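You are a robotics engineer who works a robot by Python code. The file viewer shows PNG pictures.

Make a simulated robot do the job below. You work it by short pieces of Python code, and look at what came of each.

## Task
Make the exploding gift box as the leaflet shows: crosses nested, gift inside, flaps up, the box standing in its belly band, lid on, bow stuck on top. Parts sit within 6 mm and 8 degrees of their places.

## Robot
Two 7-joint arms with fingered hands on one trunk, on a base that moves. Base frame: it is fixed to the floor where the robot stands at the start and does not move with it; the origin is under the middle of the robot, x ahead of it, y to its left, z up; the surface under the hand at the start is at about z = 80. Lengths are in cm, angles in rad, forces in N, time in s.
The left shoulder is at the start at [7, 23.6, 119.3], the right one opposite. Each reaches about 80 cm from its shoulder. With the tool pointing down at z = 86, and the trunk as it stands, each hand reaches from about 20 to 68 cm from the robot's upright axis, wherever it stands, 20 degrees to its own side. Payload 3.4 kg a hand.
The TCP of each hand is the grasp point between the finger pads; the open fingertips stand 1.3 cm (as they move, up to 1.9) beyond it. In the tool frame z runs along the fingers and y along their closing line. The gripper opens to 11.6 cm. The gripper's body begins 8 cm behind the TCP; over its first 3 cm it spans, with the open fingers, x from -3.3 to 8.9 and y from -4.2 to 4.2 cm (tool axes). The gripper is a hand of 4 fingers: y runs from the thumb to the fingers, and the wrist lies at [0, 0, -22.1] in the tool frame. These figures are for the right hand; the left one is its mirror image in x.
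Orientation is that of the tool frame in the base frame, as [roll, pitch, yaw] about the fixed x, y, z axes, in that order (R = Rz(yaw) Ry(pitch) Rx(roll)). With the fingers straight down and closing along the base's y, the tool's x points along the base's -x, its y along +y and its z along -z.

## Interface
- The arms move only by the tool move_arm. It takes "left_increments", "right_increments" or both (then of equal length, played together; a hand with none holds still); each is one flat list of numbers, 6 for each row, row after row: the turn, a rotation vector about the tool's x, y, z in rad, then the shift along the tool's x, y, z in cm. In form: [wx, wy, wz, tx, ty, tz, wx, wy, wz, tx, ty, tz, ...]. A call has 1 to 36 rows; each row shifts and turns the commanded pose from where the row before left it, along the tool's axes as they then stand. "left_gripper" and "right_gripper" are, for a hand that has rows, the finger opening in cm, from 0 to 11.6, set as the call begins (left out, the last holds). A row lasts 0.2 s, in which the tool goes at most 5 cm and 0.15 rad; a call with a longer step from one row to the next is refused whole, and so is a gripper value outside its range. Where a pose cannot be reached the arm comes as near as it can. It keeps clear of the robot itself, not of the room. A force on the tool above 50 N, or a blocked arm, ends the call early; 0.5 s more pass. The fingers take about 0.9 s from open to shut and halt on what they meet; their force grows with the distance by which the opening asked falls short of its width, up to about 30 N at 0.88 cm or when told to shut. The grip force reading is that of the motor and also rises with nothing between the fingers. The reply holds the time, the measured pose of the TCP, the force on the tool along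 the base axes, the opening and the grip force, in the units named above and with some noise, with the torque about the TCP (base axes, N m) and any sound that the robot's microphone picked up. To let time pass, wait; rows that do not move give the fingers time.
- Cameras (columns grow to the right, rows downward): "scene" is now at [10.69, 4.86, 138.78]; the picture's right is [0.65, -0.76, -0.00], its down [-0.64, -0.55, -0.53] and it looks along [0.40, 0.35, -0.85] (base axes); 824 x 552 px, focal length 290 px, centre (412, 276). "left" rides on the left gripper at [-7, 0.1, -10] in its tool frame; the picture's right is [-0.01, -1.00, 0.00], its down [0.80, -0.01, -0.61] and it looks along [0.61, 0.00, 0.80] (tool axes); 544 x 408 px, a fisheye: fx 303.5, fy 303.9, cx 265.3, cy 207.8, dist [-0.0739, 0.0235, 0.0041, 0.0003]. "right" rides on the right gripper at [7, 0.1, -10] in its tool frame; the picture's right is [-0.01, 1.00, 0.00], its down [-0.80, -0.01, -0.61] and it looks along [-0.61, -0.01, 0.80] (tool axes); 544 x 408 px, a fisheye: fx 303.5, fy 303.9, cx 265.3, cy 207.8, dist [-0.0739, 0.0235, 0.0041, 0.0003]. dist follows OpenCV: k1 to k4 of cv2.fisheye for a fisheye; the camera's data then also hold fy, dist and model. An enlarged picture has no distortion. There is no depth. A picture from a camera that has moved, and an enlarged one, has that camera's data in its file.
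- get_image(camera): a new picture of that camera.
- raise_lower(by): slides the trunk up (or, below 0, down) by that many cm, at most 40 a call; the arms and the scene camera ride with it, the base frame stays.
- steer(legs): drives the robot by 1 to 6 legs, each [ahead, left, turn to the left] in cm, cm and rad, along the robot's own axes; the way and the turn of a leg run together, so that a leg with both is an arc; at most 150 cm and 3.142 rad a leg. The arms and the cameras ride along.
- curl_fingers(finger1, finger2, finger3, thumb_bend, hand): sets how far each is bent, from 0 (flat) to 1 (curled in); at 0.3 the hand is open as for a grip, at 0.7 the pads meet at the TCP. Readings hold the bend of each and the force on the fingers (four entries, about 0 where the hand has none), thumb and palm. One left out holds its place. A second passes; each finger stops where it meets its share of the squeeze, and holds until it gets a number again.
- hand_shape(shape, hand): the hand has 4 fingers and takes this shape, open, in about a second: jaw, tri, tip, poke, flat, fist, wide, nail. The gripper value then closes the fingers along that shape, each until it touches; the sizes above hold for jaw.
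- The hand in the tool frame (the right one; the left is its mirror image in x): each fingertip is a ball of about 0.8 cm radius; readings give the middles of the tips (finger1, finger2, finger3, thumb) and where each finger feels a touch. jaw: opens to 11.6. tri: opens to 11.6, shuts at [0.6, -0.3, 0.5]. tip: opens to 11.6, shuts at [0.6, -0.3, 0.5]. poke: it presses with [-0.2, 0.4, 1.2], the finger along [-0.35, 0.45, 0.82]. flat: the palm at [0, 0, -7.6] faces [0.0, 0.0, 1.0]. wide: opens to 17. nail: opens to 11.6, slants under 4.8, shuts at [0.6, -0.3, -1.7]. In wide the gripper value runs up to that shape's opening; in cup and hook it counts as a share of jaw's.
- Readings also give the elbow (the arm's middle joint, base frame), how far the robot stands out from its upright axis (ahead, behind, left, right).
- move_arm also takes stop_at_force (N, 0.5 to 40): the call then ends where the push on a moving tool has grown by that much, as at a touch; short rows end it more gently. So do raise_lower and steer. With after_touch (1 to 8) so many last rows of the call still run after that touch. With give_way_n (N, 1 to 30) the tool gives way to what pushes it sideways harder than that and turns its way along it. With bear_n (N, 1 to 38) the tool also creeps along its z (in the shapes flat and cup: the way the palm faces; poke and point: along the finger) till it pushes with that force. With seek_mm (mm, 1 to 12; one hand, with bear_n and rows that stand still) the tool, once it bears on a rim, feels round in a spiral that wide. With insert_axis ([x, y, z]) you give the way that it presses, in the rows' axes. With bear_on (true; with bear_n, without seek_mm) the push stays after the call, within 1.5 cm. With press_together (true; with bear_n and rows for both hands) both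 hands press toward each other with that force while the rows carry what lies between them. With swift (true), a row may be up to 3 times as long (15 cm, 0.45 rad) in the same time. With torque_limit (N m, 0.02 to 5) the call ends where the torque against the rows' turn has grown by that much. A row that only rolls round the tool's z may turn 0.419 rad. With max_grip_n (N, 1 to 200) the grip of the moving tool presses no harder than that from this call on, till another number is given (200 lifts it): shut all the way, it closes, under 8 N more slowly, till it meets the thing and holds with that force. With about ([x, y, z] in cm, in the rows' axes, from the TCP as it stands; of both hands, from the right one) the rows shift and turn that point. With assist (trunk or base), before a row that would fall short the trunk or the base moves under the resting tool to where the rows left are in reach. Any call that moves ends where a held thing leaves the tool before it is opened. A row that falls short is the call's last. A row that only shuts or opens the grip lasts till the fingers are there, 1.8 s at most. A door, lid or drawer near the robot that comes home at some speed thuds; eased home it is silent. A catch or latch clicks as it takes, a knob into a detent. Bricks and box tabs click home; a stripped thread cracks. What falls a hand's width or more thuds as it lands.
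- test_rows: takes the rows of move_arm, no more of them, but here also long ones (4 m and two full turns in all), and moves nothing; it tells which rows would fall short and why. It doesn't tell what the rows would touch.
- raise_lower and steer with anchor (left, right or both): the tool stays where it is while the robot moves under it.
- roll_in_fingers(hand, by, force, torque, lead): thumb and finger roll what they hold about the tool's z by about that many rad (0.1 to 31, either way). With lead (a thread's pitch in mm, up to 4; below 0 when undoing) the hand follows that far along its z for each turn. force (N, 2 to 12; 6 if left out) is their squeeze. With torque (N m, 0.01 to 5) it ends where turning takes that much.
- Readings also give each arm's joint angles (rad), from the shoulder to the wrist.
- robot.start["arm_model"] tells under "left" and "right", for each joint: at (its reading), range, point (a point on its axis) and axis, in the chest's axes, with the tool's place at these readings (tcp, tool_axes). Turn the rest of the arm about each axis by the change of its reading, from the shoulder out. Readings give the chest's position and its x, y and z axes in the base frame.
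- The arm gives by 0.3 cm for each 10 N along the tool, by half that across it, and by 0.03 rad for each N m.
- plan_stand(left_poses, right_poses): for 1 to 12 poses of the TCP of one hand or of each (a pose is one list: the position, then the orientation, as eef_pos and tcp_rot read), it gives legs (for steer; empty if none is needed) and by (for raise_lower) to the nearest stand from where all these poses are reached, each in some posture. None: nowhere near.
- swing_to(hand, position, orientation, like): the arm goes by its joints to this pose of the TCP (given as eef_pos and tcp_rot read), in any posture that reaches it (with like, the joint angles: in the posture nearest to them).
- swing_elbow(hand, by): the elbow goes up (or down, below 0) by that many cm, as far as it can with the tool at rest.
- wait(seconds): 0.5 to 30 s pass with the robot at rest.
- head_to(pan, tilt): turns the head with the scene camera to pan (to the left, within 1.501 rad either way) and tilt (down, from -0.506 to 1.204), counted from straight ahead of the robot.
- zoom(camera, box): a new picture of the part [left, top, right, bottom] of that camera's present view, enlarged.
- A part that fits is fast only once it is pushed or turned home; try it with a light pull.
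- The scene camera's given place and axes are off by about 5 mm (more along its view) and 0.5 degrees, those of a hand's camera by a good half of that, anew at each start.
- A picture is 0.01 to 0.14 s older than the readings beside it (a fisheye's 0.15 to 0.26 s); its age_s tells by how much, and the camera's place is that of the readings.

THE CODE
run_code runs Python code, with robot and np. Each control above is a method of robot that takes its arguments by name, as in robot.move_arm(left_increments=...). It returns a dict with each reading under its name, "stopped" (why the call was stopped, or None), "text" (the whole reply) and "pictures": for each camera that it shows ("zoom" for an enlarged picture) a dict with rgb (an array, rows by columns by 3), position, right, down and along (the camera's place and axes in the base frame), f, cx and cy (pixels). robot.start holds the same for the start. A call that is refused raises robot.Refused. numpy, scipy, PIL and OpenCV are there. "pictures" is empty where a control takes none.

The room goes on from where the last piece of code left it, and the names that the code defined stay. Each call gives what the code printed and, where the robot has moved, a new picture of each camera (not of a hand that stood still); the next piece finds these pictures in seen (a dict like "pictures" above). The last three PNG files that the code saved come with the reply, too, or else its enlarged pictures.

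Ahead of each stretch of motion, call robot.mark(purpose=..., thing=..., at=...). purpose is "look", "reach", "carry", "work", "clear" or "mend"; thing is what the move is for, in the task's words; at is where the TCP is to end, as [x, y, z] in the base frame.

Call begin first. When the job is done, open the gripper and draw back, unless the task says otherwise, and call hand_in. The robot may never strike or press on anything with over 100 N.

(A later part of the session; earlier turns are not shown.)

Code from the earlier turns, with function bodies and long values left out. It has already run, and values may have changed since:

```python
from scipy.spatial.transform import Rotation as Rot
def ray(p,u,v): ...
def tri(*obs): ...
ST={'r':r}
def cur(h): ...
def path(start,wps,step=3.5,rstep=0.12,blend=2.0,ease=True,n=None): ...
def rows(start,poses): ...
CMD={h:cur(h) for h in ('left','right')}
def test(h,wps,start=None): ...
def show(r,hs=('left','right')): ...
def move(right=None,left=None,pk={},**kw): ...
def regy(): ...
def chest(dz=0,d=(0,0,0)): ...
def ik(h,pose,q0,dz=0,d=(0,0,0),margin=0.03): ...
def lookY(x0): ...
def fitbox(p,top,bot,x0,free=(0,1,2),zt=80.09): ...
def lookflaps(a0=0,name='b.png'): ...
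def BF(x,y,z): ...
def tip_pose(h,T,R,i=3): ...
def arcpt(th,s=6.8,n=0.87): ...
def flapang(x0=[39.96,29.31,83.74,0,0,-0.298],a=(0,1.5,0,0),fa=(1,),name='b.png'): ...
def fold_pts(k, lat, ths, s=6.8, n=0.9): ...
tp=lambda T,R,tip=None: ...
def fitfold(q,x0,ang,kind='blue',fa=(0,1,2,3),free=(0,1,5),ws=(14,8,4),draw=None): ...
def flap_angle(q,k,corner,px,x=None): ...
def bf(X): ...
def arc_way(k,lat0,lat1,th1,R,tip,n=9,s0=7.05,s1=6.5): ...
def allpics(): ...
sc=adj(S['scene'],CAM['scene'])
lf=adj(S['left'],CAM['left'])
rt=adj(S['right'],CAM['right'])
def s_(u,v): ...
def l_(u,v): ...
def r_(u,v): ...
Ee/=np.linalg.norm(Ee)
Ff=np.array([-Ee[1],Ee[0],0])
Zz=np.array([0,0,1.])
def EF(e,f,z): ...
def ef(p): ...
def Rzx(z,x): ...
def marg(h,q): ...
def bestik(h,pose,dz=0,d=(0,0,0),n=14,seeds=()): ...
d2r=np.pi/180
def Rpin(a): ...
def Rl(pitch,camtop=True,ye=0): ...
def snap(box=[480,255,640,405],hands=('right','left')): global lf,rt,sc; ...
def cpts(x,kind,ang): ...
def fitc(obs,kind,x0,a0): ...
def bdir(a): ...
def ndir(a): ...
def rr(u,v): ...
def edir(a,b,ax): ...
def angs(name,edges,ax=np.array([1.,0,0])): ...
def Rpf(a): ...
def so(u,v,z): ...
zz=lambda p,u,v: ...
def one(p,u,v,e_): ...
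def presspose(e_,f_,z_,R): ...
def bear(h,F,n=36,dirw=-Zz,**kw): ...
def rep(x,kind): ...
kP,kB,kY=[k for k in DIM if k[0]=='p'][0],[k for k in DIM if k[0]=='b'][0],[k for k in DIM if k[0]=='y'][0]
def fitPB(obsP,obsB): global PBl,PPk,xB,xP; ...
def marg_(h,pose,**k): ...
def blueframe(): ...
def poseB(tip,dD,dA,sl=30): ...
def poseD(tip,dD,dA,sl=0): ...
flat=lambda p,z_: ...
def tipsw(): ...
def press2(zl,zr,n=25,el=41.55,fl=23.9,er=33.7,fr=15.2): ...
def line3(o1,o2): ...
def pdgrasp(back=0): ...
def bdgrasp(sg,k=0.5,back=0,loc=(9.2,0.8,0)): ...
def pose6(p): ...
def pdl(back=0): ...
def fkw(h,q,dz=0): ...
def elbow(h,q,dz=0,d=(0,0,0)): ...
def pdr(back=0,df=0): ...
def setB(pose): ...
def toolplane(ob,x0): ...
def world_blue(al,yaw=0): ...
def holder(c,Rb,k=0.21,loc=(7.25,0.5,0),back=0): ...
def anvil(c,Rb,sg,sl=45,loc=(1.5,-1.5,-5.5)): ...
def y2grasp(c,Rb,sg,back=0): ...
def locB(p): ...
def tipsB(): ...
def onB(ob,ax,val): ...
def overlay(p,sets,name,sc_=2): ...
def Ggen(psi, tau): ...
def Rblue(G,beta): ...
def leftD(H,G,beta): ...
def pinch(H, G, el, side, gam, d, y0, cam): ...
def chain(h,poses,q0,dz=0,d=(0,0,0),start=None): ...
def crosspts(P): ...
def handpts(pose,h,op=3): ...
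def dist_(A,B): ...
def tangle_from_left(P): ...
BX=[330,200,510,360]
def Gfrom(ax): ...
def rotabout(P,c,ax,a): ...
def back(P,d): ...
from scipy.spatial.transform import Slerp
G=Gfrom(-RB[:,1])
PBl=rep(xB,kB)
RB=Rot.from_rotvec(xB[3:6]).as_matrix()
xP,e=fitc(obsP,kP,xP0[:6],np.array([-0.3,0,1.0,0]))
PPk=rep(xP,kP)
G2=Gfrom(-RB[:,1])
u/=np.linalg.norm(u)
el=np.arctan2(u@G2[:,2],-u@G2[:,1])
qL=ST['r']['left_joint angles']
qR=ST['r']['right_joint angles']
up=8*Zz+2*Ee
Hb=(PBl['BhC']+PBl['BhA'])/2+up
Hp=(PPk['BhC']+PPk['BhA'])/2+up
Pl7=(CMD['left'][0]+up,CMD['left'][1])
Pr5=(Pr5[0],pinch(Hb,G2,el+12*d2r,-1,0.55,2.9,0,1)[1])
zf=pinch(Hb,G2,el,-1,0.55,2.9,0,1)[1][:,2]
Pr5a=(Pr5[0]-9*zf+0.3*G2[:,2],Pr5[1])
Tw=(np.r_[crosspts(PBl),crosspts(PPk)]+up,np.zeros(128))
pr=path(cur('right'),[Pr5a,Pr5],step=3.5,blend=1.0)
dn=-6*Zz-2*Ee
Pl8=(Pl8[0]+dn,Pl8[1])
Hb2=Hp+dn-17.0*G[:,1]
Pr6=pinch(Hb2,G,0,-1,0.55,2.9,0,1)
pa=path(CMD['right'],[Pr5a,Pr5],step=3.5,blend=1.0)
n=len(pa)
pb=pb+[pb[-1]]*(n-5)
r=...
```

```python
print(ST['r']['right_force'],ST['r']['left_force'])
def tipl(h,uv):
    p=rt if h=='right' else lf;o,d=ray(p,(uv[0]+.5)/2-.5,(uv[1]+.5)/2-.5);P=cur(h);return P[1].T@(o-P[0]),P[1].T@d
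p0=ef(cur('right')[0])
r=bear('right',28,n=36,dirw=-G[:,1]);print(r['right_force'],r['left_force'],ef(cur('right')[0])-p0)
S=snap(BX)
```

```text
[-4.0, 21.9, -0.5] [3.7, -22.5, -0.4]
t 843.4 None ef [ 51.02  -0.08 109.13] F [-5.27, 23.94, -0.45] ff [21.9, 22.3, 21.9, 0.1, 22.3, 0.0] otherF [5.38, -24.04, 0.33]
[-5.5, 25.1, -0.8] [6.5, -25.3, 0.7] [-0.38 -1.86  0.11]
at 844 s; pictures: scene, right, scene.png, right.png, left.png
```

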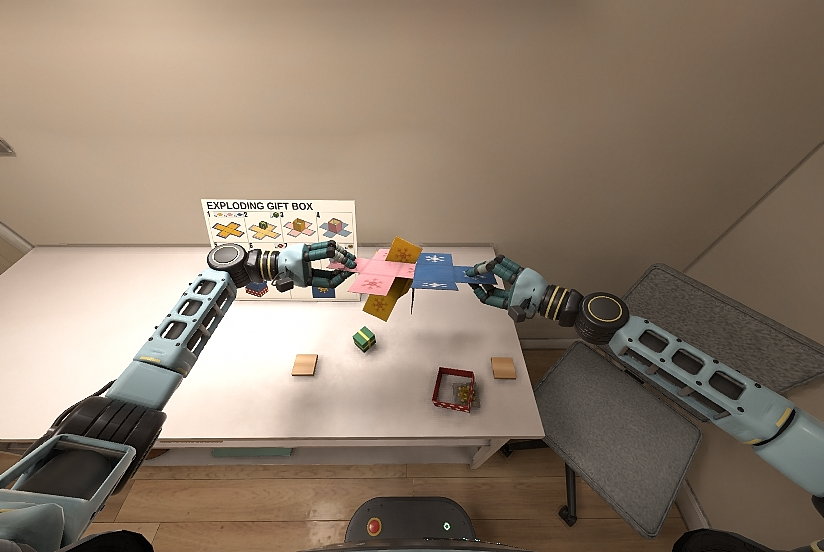

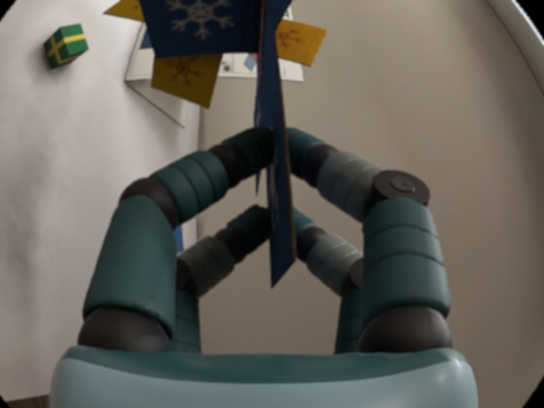

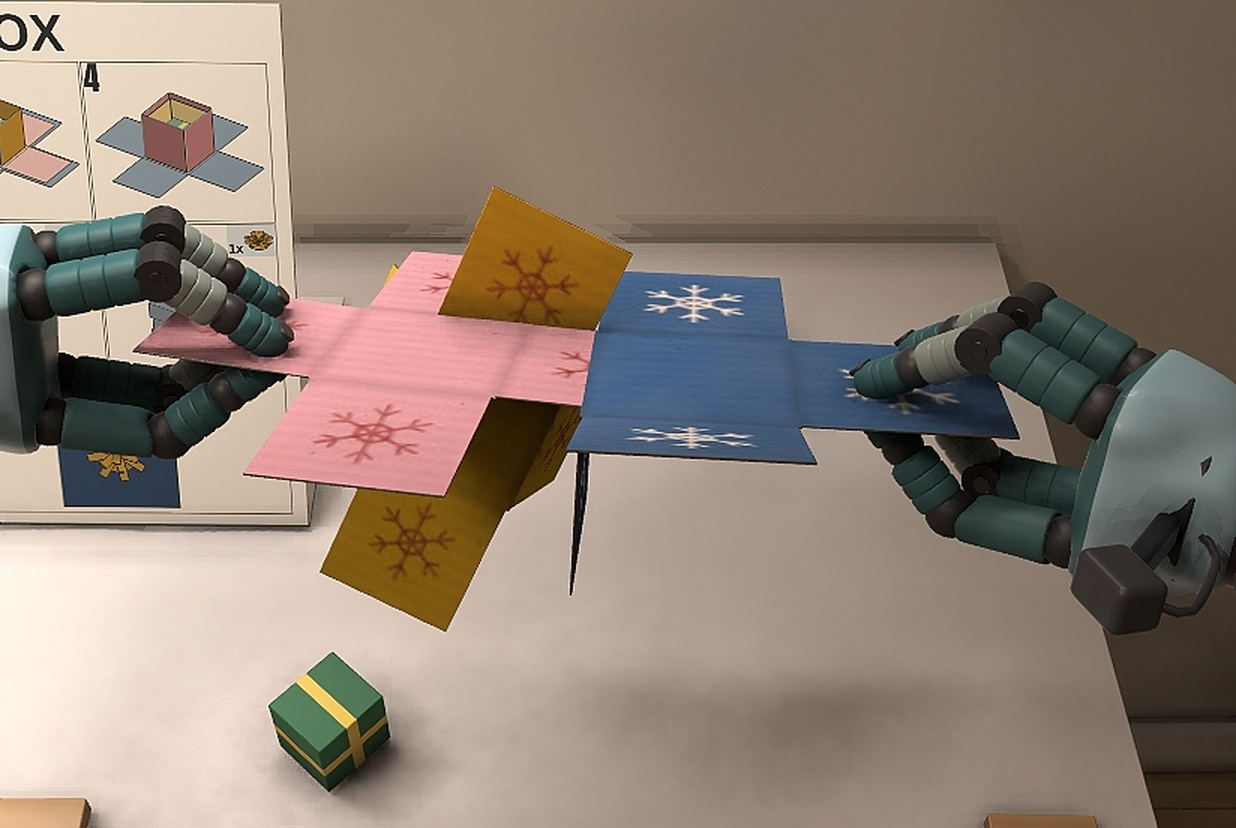

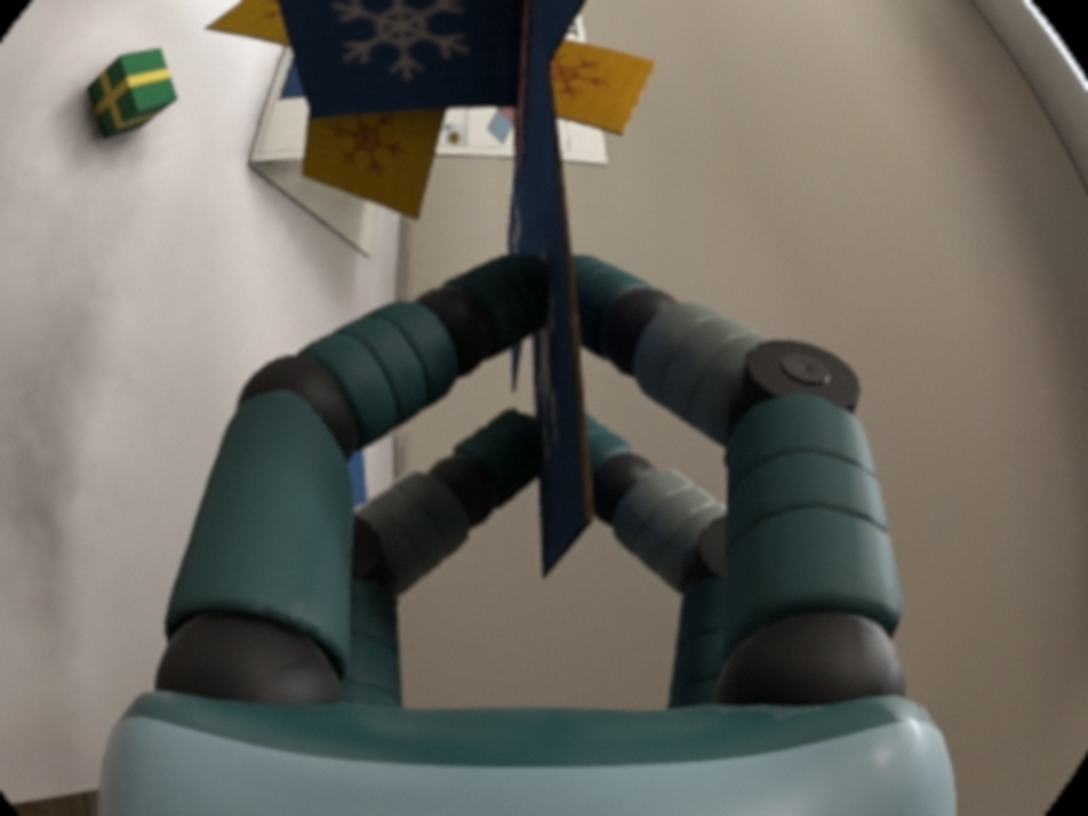

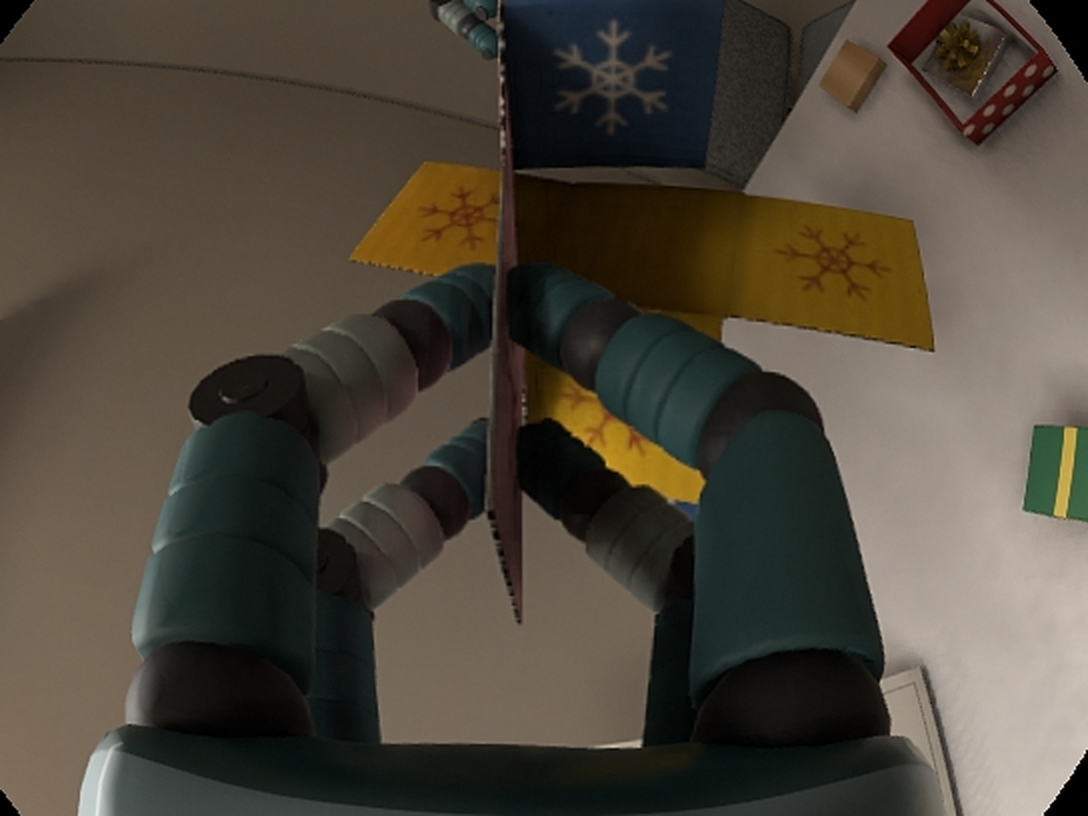

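```python
p0=ef(cur('right')[0])
r=bear('right',28,n=36,dirw=-G[:,1]);print(r['right_force'],r['left_force'],ef(cur('right')[0])-p0)
S=snap(BX)
```

```text
t 856.0 None ef [ 50.87  -2.72 109.25] F [-4.05, 23.09, -0.82] ff [21.8, 22.6, 22.4, 0.0, 21.7, 0.1] otherF [4.14, -23.08, 0.55]
[-4.6, 25.2, -1.6] [4.4, -23.7, 0.6] [-0.15 -2.64  0.12]
at 857 s; pictures: scene, right, scene.png, right.png, left.png
```

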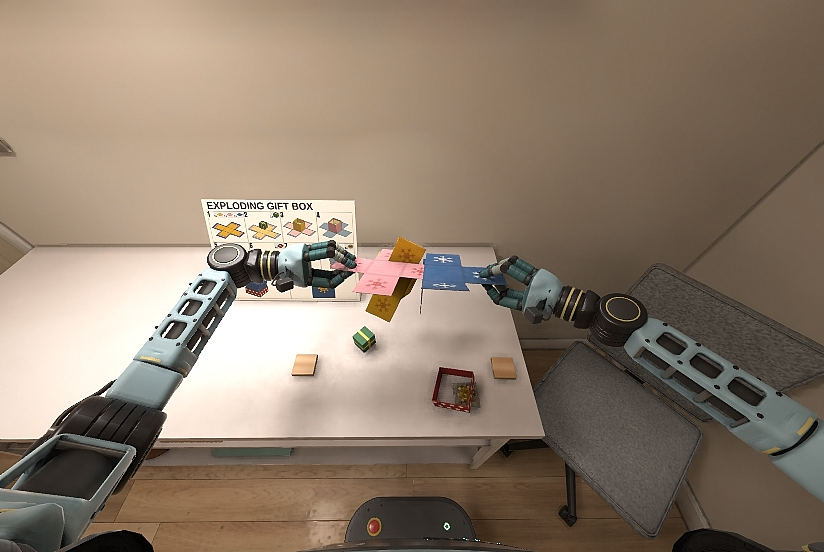

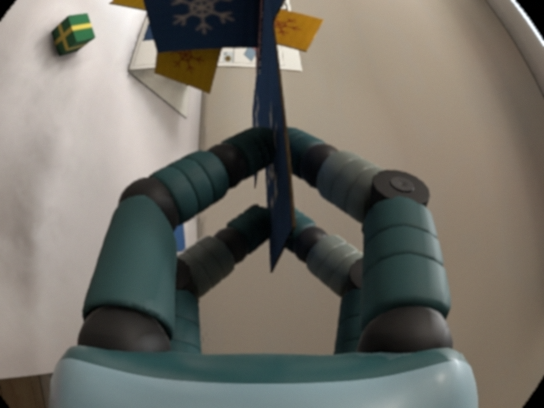

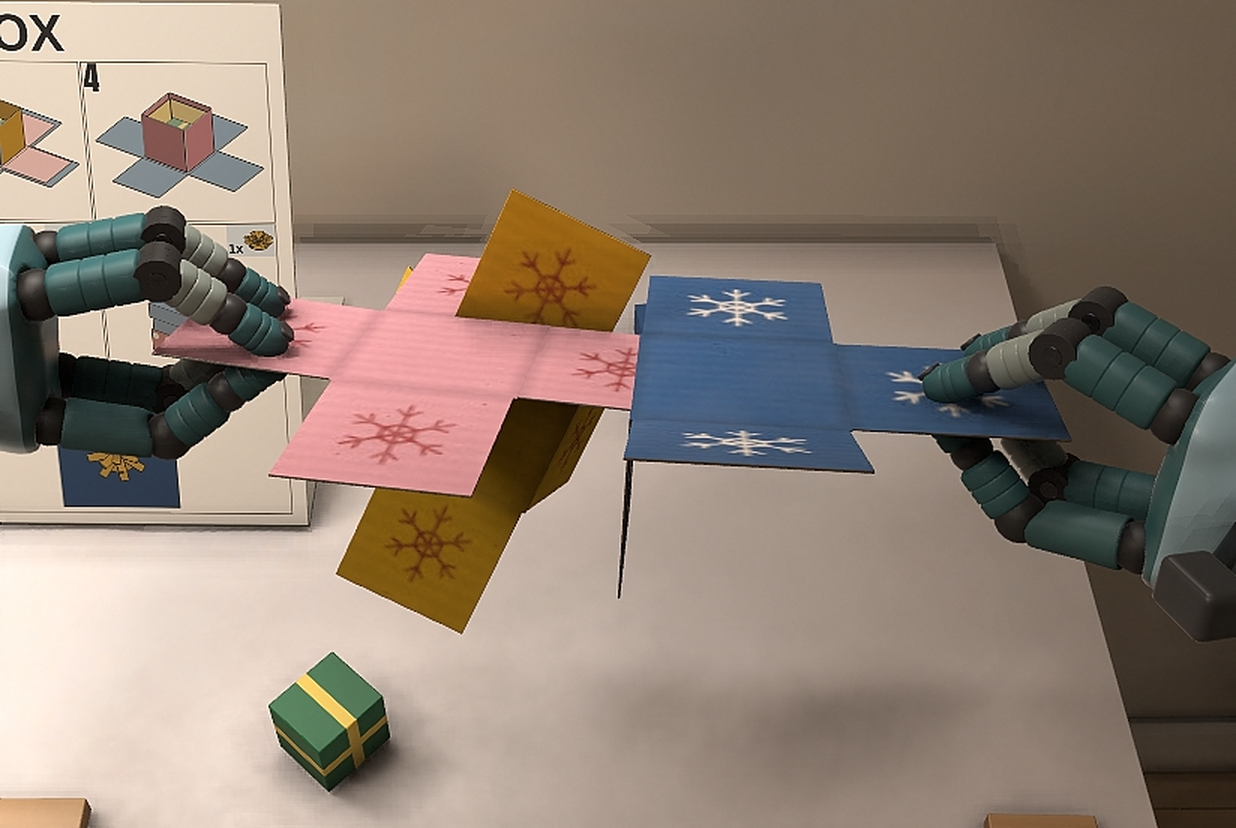

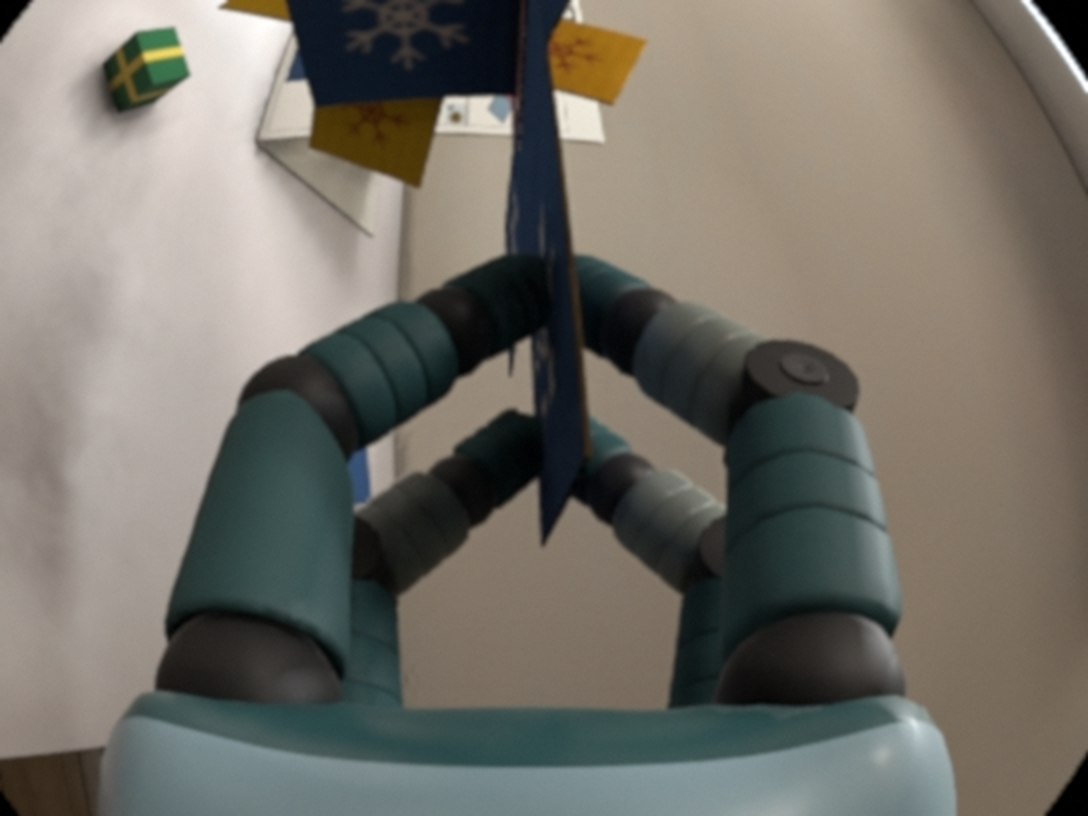

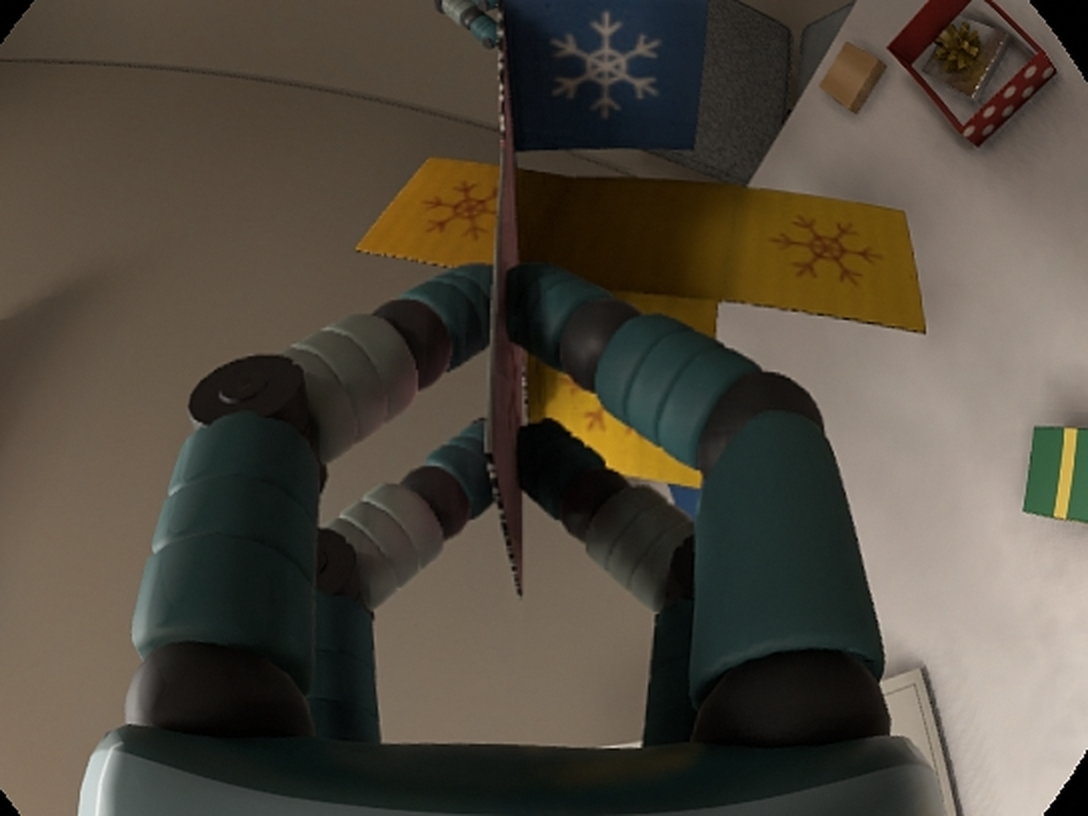

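```python
def shift(h,dw,n=3,**kw):
    P=cur(h);d=P[1].T@np.array(dw)/n
    r=robot.move_arm(**{h+'_increments':list(map(float,np.tile(np.r_[0,0,0,d],n)))},**kw);ST['r']=r;CMD[h]=cur(h);return r
def grip(h,w,**kw):
    r=robot.move_arm(**{h+'_increments':[0.]*6,h+'_gripper':w},**kw);ST['r']=r;print(h,'w',r[h+'_grip_width'],r[h+'_finger forces'],'F',r[h+'_force'],r['stopped']);return r
robot.mark(purpose='mend',thing='linked crosses',at=list(map(float,cur('right')[0]+2.7*G[:,1])))
r=shift('right',0.4*G[:,1],n=1);print(r['right_force'])
grip('right',0.9);shift('right',2.6*G[:,1]+0.15*G[:,2]);r=grip('right',0,max_grip_n=28)
if min(r['right_finger forces'][:3])>3:
    grip('left',0.9);shift('left',-2.5*G[:,1]);r=grip('left',0,max_grip_n=28)
    if min(r['left_finger forces'][:3])>3:
        p0=ef(cur('right')[0])
        r=bear('right',28,n=36,dirw=-G[:,1]);print(r['right_force'],r['left_force'],ef(cur('right')[0])-p0)
S=snap(BX)
```

```text
[-2.7, 13.9, -0.6]
right w 1.03 [0.1, 0.0, 0.0, 0.1, 0.0, 0.0] F [1.0, -1.0, 0.9] None
right w 0.02 [0.0, 0.0, 0.1, 0.0, 0.0, 0.0] F [0.2, 0.2, 0.4] None
at 866 s; pictures: scene, right, left, scene.png, right.png, left.png
```

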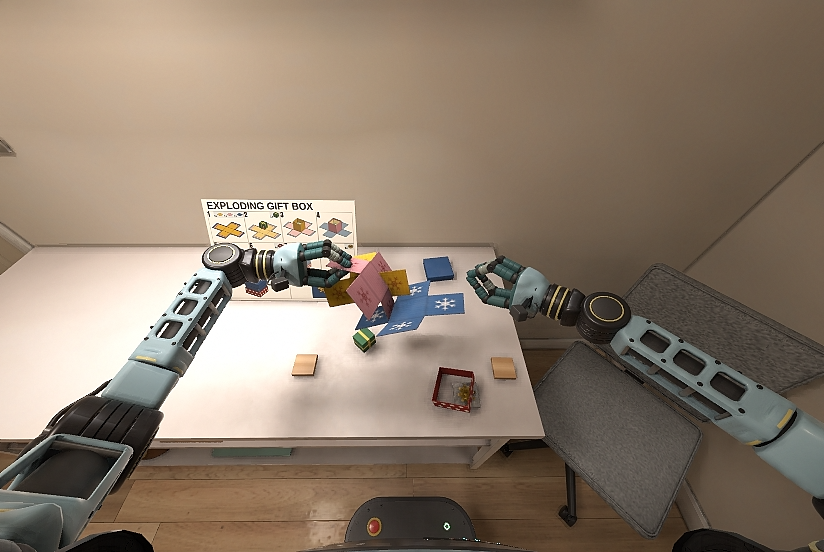

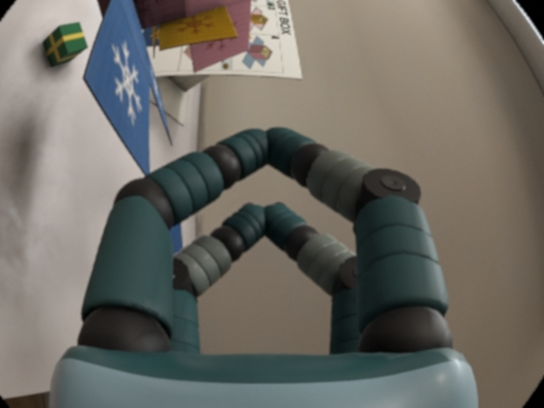

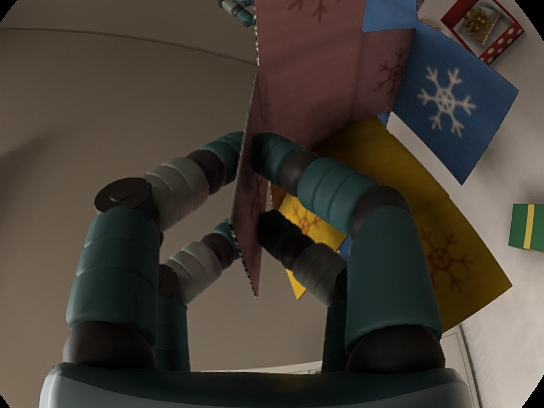

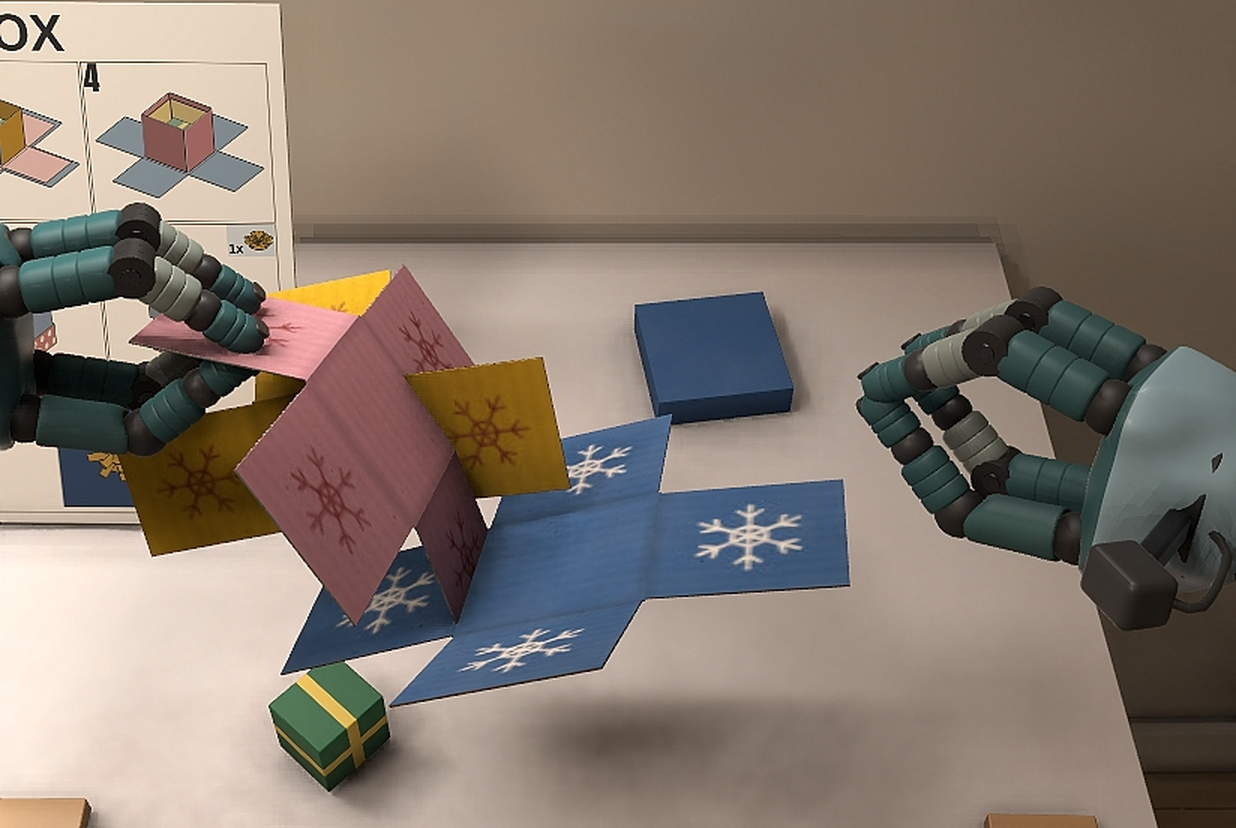

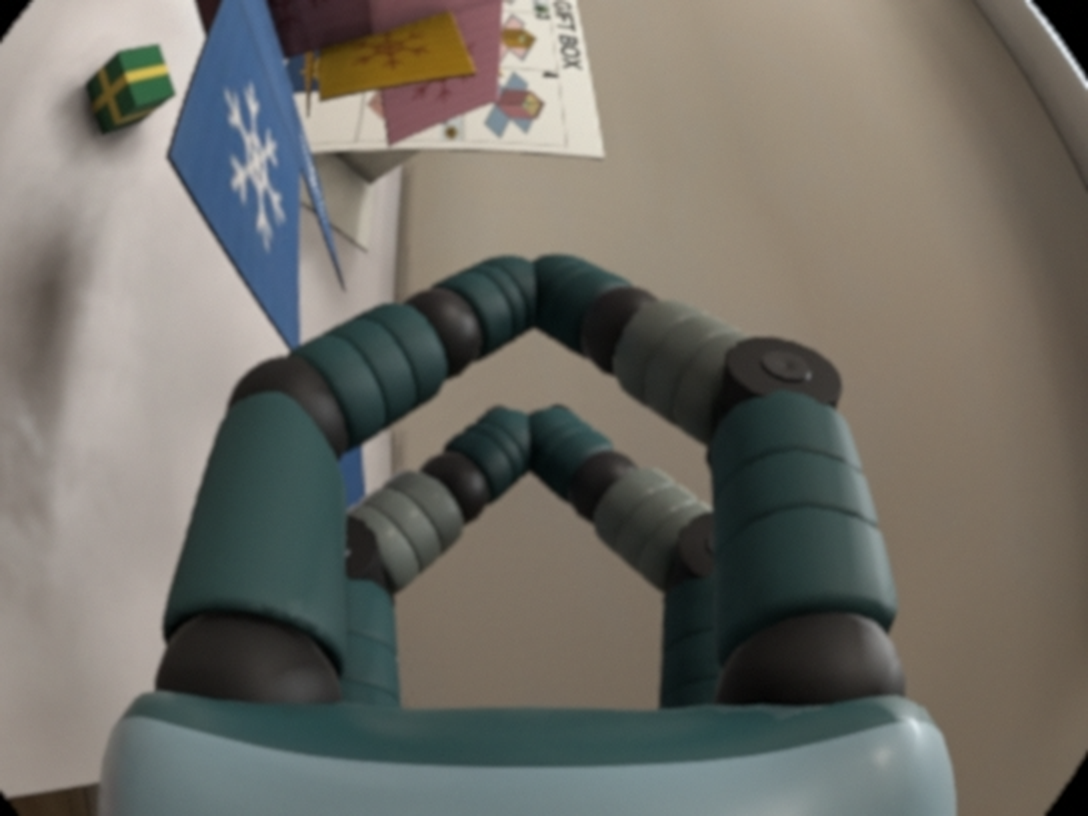

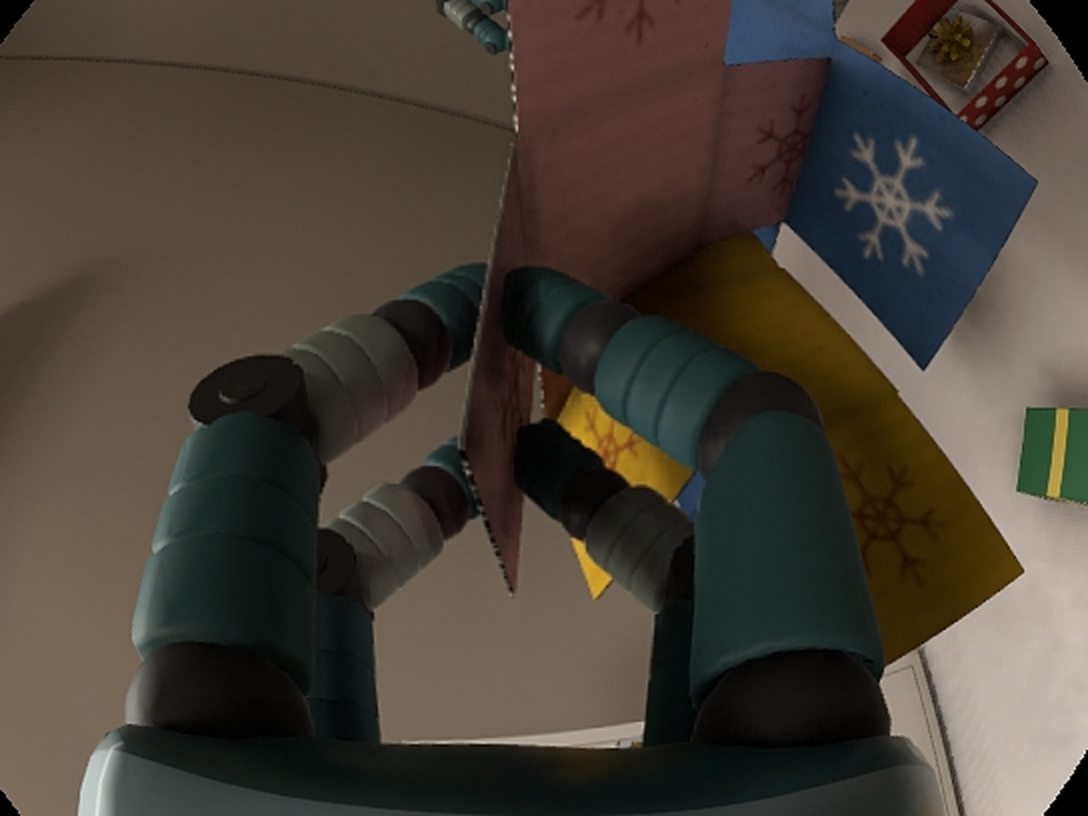

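```python
obsB={'BtA':[s_(850,586),r_(167,157)],'BtC':[s_(843,480),r_(297,348)],'BhC':[s_(660,494)],'BhA':[s_(643,600)],'AtB':[s_(604,668)],'AtD':[s_(389,707)],'CtB':[s_(671,415),r_(345,290)],'DtA':[s_(281,675),l_(1037,181)],'DtC':[l_(925,370)],'DhA':[l_(835,40)]}
X1=tri(*obsB['DtA'])[0];Rg=Rblue(G,20*d2r)
xB,e=fitc(obsB,kB,np.r_[X1-11.8*Rg[:,0]-3.9*Rg[:,1],Rot.from_matrix(Rg).as_rotvec()],np.array([0,0.3,-0.2,0]));print(np.abs(e).max(1));PBl=rep(xB,kB)
RB=Rot.from_rotvec(xB[3:6]).as_matrix()
obsP={'BtA':[s_(130,342),l_(462,450)],'BtC':[l_(513,598)],'BhA':[s_(305,381),l_(514,145)],'BhC':[s_(360,316)],'AtB':[s_(235,467)],'AtD':[s_(359,626)],'CtB':[s_(405,265)],'CtD':[r_(390,143)],'DhA':[s_(415,527),l_(725,65)]}
xP,e=fitc(obsP,kP,xP[:6],np.array([0.4,0,1.0,0]));print(np.abs(e).max(1));RP=Rot.from_rotvec(xP[3:6]).as_matrix()
xP[6]=np.arcsin(np.clip(-RB[:,2]@RP[:,2],-1,1));PPk=rep(xP,kP)
print({k:(RB.T@(PPk[k]-xB[:3])).round(2).tolist() for k in ('DhA','DhC','DtA','DtC','BhA','BhC','AtB','AtD')})
for nm,ob in {'Y2tipB':[s_(542,357),r_(475,74)],'Y2tipD':[s_(568,489),r_(320,99)],'YAtipD':[s_(152,555),l_(1023,572)]}.items():
    X,e=tri(*ob);print(nm,(RP.T@(X-xP[:3])).round(2),(RB.T@(X-xB[:3])).round(2),e)
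print('left in P',RP.T@(cur('left')[0]-xP[:3]),'in B',RB.T@(cur('left')[0]-xB[:3]))
overlay(sc,[(PBl,'cyan'),(PPk,'magenta')],'a.png')
```

```text
[0.04 0.02 0.04 0.39 0.03 0.05 0.07 0.05 0.02 0.01 0.03 0.08 0.01 0.07]
blue c [ 48.64  13.19 101.53] n [0.39 0.29 0.88] D [ 0.03  0.95 -0.32] ang DABC [-4. 19. -8. -3.]
   {'DhC': [52.3, 16.4, 98.9], 'DhA': [45.2, 17.5, 101.6], 'BhC': [52.1, 8.8, 101.4], 'BhA': [45.0, 10.0, 104.2], 'DtC': [52.3, 23.6, 95.9], 'DtA': [45.2, 24.8, 98.7], 'CtD': [59.5, 15.0, 95.8], 'CtB': [59.3, 7.7, 98.2]}
[0.07 0.05 0.07 0.04 0.08 0.04 0.03 0.07 0.06 0.18 0.02 0.05]
pink c [ 52.59  20.19 106.25] n [-0.1   0.82 -0.57] D [-0.45 -0.54 -0.71] ang DABC [17.  1. 47.  1.]
   {'DhC': [54.1, 17.6, 102.2], 'DhA': [47.9, 18.9, 105.2], 'BhC': [57.3, 21.5, 107.4], 'BhA': [51.1, 22.8, 110.3], 'DtC': [50.9, 15.6, 96.2], 'DtA': [44.7, 16.9, 99.2], 'CtD': [60.5, 16.4, 99.2], 'CtB': [63.6, 20.2, 104.2]}
{'DhA': [4.2, 2.84, 4.5], 'DhC': [4.09, -4.13, 3.98], 'DtA': [4.21, 3.37, -2.57], 'DtC': [4.09, -3.6, -3.09], 'BhA': [6.36, 2.29, 11.35], 'BhC': [6.25, -4.68, 10.83], 'AtB': [6.55, 9.47, 11.75], 'AtD': [4.46, 10.0, 5.11]}
Y2tipB [ 2.   -3.73 -5.62] [-0.79 -4.53  7.17] [0.03, 0.03]
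Y2tipD [ 7.64 -3.62 -3.18] [-0.16 -3.97  1.09] [0.02, 0.02]
YAtipD [ 0.33 -1.24 14.18] [18.64 -2.03  3.  ] [0.04, 0.04]
left in P [-6.11  0.17  3.27] in B [10.18 -1.2  12.51]
at 866 s; pictures: a.png
```

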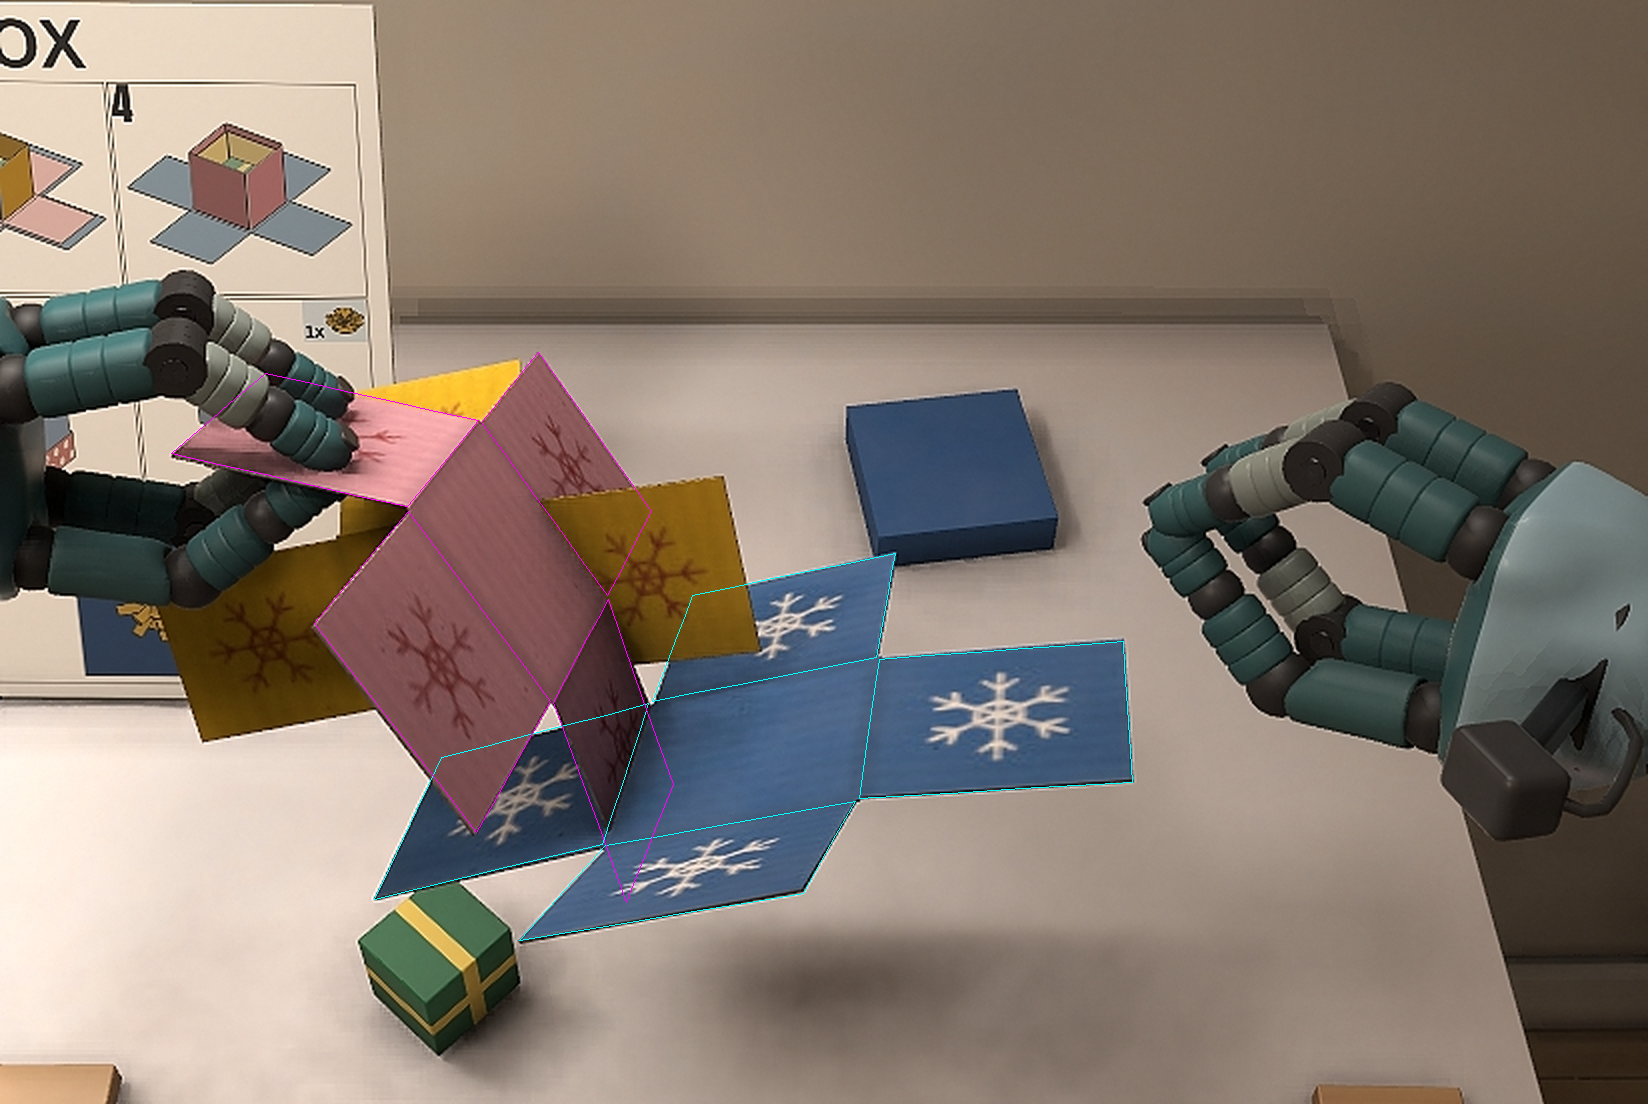

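```python
def holdR(c,Rb,k=0.15,loc=(7.15,-0.1,0),sg=1):
    z=-np.array([k,1,0]);z=z/np.linalg.norm(z);y=sg*np.array([0,0,-1.]);Rl=np.stack([np.cross(y,z),y,z],1)
    return c+Rb@np.array(loc),Rb@Rl
G=Gfrom(-RB[:,1]);Hp=(PPk['BhC']+PPk['BhA'])/2;beta=np.arctan2(-RB[:,0]@G[:,2],RB[:,0]@G[:,1]);print(beta/d2r,ef(G[:,0]))
RYg=RP@np.array([[0.92,0,-0.39],[0,0,0],[0.39,0,0.92]])
qL=ST['r']['left_joint angles'];qR=ST['r']['right_joint angles']
for sh in (0,-9):
  for sg in (1,-1):
    dsh=sh*Ff+2*Ee
    Pa=holdR(xB[:3]+dsh,RB,sg=sg);Pa0=back(Pa,9)
    Rb2=Rblue(G,55*d2r);slot=xB[:3]+dsh+4*RB[:,0]
    Pb=holdR(slot-4*Rb2[:,0],Rb2,sg=sg)
    print('shift',sh,'sg',sg,'cam dir',ef(Pa[1][:,0]).round(2),'turn',np.linalg.norm(Rot.from_matrix(cur('right')[1].T@Pa[1]).as_rotvec()).round(2))
    print(*chain('right',[Pa0,Pa,Pb],qR,start=cur('right')),sep='\n')
```

```text
20.039871033585815 [ 0.92 -0.15 -0.36]
shift 0 sg 1 cam dir [-0.16 -0.91  0.37] turn 2.83
(0.12, 0.0, [0.24, -0.28, -1.26, 1.37, 2.03, 1.61, 1.05])
(0.13, 0.0, [0.37, -0.27, -1.13, 1.17, 2.11, 1.43, 1.12])
(0.25, 0.0, [0.4, -0.16, -1.26, 1.22, 2.14, 1.43, 0.62])
shift 0 sg -1 cam dir [ 0.16  0.91 -0.37] turn 1.23
(0.17, 0.0, [0.49, -0.23, -1.48, 1.37, 2.34, 1.8, -1.97])
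(0.2, 0.0, [0.58, -0.2, -1.38, 1.17, 2.42, 1.57, -1.9])
(0.29, 0.0, [0.64, -0.12, -1.54, 1.22, 2.46, 1.59, -2.38])
shift -9 sg 1 cam dir [-0.16 -0.91  0.37] turn 2.83
(0.3, 0.0, [-0.09, -0.1, -1.0, 1.75, 1.82, 1.34, 0.86])
(0.3, 0.0, [0.09, -0.1, -0.86, 1.55, 1.95, 1.2, 0.92])
(0.44, 0.0, [0.11, 0.04, -0.95, 1.57, 1.95, 1.19, 0.45])
shift -9 sg -1 cam dir [ 0.16  0.91 -0.37] turn 1.23
(0.33, 0.0, [-0.04, -0.07, -1.04, 1.75, 1.87, 1.4, -2.26])
(0.33, 0.0, [0.12, -0.07, -0.89, 1.55, 1.99, 1.24, -2.21])
(0.33, 0.0, [0.15, 0.06, -0.99, 1.57, 2.0, 1.23, -2.67])
at 866 s; pictures: none, as the robot has not moved
```

```python
dsh=-12*Ff+3*Ee
Pa=holdR(xB[:3]+dsh,RB,sg=-1);Pa0=back(Pa,8.5)
Pw=(xB[:3]+dsh+RB@np.array([4.5,16.5,0.5]),Slerp([0,1],Rot.from_matrix([cur('right')[1],Pa[1]]))(0.7).as_matrix())
Pw0=(cur('right')[0]-11*G[:,0]-2*Ff-2*Zz,Slerp([0,1],Rot.from_matrix([cur('right')[1],Pa[1]]))(0.35).as_matrix())
Pl9=(cur('left')[0]+dsh,cur('left')[1])
xY=np.r_[xP[:3]+RP@np.array([2.6,-3.2,3.8]),Rot.from_matrix(RP@Rot.from_rotvec([0,-0.4,0]).as_matrix()@Rot.from_rotvec([np.pi/2-0.15,0,0]).as_matrix()).as_rotvec()]
TY=crosspts(cpts(xY[:6],kY,[0,0,0,0]));T0=np.r_[crosspts(PBl),crosspts(PPk),TY]
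pa=path(cur('right'),[Pw0,Pw,Pa0],step=3.5,blend=2.0);n=len(pa);pb=path(cur('left'),[Pl9],n=n-3);pb=[cur('left')]*3+pb
pb=path(cur('left'),[Pl9],n=n-5);pb=[cur('left')]*2+pb+[pb[-1]]*3
print(n,[(round(dist_((T0+b[0]-cur('left')[0],np.zeros(len(T0))),handpts(a,'right',3)),1)) for a,b in zip(pa,pb)])
print([round(dist_((T0+dsh,np.zeros(len(T0))),handpts(a,'right',2.5)),1) for a in path(Pa0,[Pa],n=5)])
print(*chain('right',[Pw0,Pw,Pa0,Pa],qR,start=cur('right')),sep='\n')
slot=xB[:3]+dsh+4*RB[:,0]
Rb2=Rblue(G,55*d2r);Pb=holdR(slot-4*Rb2[:,0],Rb2,sg=-1)
Pl10=pinch(slot+11.5*Rb2[:,2]-0.7*Rb2[:,1],G,35*d2r,1,0.3,4.1,0.2,-1);print(ef(Pl9[0]),ef(Pl10[0]),ef(Pb[0]))
print(*chain('left',[Pl9,Pl10,(Pl10[0]+8*Rb2[:,2],Pl10[1])],qL,start=cur('left')),sep='\n')
```

```text
12 [2.7, 2.3, 2.7, 3.5, 3.2, 1.9, 1.9, 2.7, 0.8, 0.8, 1.5, 2.0]
[1.6, 0.9, 0.8, 0.4, 0.5]
(0.03, 2.4, [-0.5, 0.36, -0.04, 2.48, 0.66, -0.69, -0.23])
(0.12, 0.1, [-0.96, -0.28, -0.66, 2.39, -0.95, -0.41, 0.11])
(0.3, 0.0, [-0.18, -0.1, -0.87, 1.82, -1.35, -1.19, 0.81])
(0.3, 0.0, [0.01, -0.1, -0.73, 1.61, -1.21, -1.08, 0.85])
[ 57.85  14.22 108.82] [ 57.39  17.02 108.43] [51.21  6.89 97.81]
(0.73, 0.0, [0.67, 0.32, -0.52, 1.12, 1.96, -1.14, -1.12])
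(0.63, 0.0, [0.97, 0.4, -0.77, 1.1, 1.67, -1.38, -0.97])
(0.47, 0.0, [1.11, 0.43, -0.72, 0.92, 1.73, -1.53, -1.06])
at 866 s; pictures: none, as the robot has not moved
```

```python
Hb=(PBl['BhC']+PBl['BhA'])/2
u=(PBl['BtC']+PBl['BtA'])/2-Hb;u/=np.linalg.norm(u);el=np.arctan2(u@G[:,2],-u@G[:,1]);print(el/d2r)
Pr5=pinch(Hb,G,el-4*d2r,-1,0.4,2.2,-0.5,1);Pr5a=back(Pr5,8.3)
robot.mark(purpose='mend',thing='blue cross flap',at=list(map(float,Pr5[0])))
CMD['right']=cur('right');CMD['left']=cur('left')
r=move(right=[Pr5a,Pr5],pk=dict(step=2.6,blend=0.8),right_gripper=3.6)
r=grip('right',0,max_grip_n=30)
if min(r['right_finger forces'][:3])>3:
    dn=-6*Zz
    Pl8=(CMD['left'][0]+dn,CMD['left'][1]);Hb2=Pl8[0]-(4.1+19.0)*G[:,1]
    Pr6=pinch(Hb2,G,0,-1,0.4,2.2,-0.3,1)
    robot.mark(purpose='mend',thing='linked crosses',at=list(map(float,Pr6[0])))
    r=move(right=[Pr6],left=[Pl8],pk=dict(step=1.5,rstep=0.1))
    p0=ef(cur('right')[0])
    r=bear('right',28,n=36,dirw=-G[:,1]);print(r['right_force'],r['left_force'],ef(cur('right')[0])-p0)
S=snap(BX)
```

```text
12.210190037809836
t 868.1 stopped None
right pos [43.97, 22.35, 102.78] rot [1.854, -0.279, 2.897] F [-0.5, -0.3, 0.1] T [0.03, -0.02, -0.01] w 3.53 gf 0.0 ff [0.0, 0.1, 0.0, 0.0, 0.0, 0.1]
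   tips [[1.88, 2.59, 0.35], [-1.92, 2.59, 0.61], [-1.94, -2.51, 0.5], [1.83, -2.52, 0.4]] q [0.391, 0.876, -0.876, 1.826, 2.047, -0.375, -0.979] elbow [23.53, -23.43, 115.1]
  + left_touch : [[-1.88, 0.18, 0.35], [1.83, 0.11, 0.31], [1.84, -0.02, 0.46], [-1.89, 0.17, 0.3]]
  + right joints allow a turn about the tool's z of : [4.538, -2.094]
right w 0.0 [15.2, 17.1, 16.2, 0.0, 16.3, 0.1] F [0.9, 0.1, 0.0] None
t 872.4 stopped None
right pos [47.99, 17.37, 102.64] rot [1.724, -0.341, 2.89] F [-0.5, 2.6, 0.3] T [0.05, 0.06, 0.17] w 0.0 gf 30.4 ff [29.2, 27.7, 27.5, 0.1, 29.5, 0.0]
   tips [[1.87, 0.59, 0.44], [-1.94, 0.52, 0.36], [-1.94, -0.5, 0.42], [1.75, -0.43, 0.44]] q [0.195, 0.782, -0.562, 1.649, 2.302, -0.609, -1.283] elbow [20.32, -23.16, 112.45]
left pos [43.65, 42.32, 102.84] rot [1.712, 0.335, 0.502] F [1.2, -1.7, -0.6] T [-0.04, -0.02, 0.0] w 0.0 gf 26.2 ff [23.4, 24.6, 24.4, 0.0, 23.4, 0.1]
   tips [[-1.84, 0.64, 0.42], [1.9, 0.48, 0.47], [1.9, -0.5, 0.28], [-1.96, -0.25, 0.16]] q [0.515, 0.489, -0.389, 1.052, 2.068, -1.346, -1.328] elbow [5.08, 53.22, 112.14]
  + left_touch : [[-1.82, 0.2, 0.39], [1.81, 0.11, 0.35], [1.92, 0.06, 0.4], [-2.0, 0.05, 0.31]]
  + right_touch : [[1.88, 0.26, 0.36], [-1.76, 0.08, 0.4], [-1.86, 0.03, 0.43], [1.78, 0.09, 0.39]]
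  + left joints allow a turn about the tool's z of : [1.745, -4.538]
  + right joints allow a turn about the tool's z of : [4.538, -1.92]
t 879.9 None ef [ 50.45  -2.01 102.66] F [-3.6, 21.0, 0.14] ff [26.8, 26.4, 26.5, 0.0, 26.1, 0.0] otherF [3.61, -21.13, -0.02]
[-5.5, 25.4, 0.0] [4.5, -26.2, -0.5] [-0.58 -3.1   0.02]
at 881 s; pictures: scene, right, left, scene.png, right.png, left.png
```

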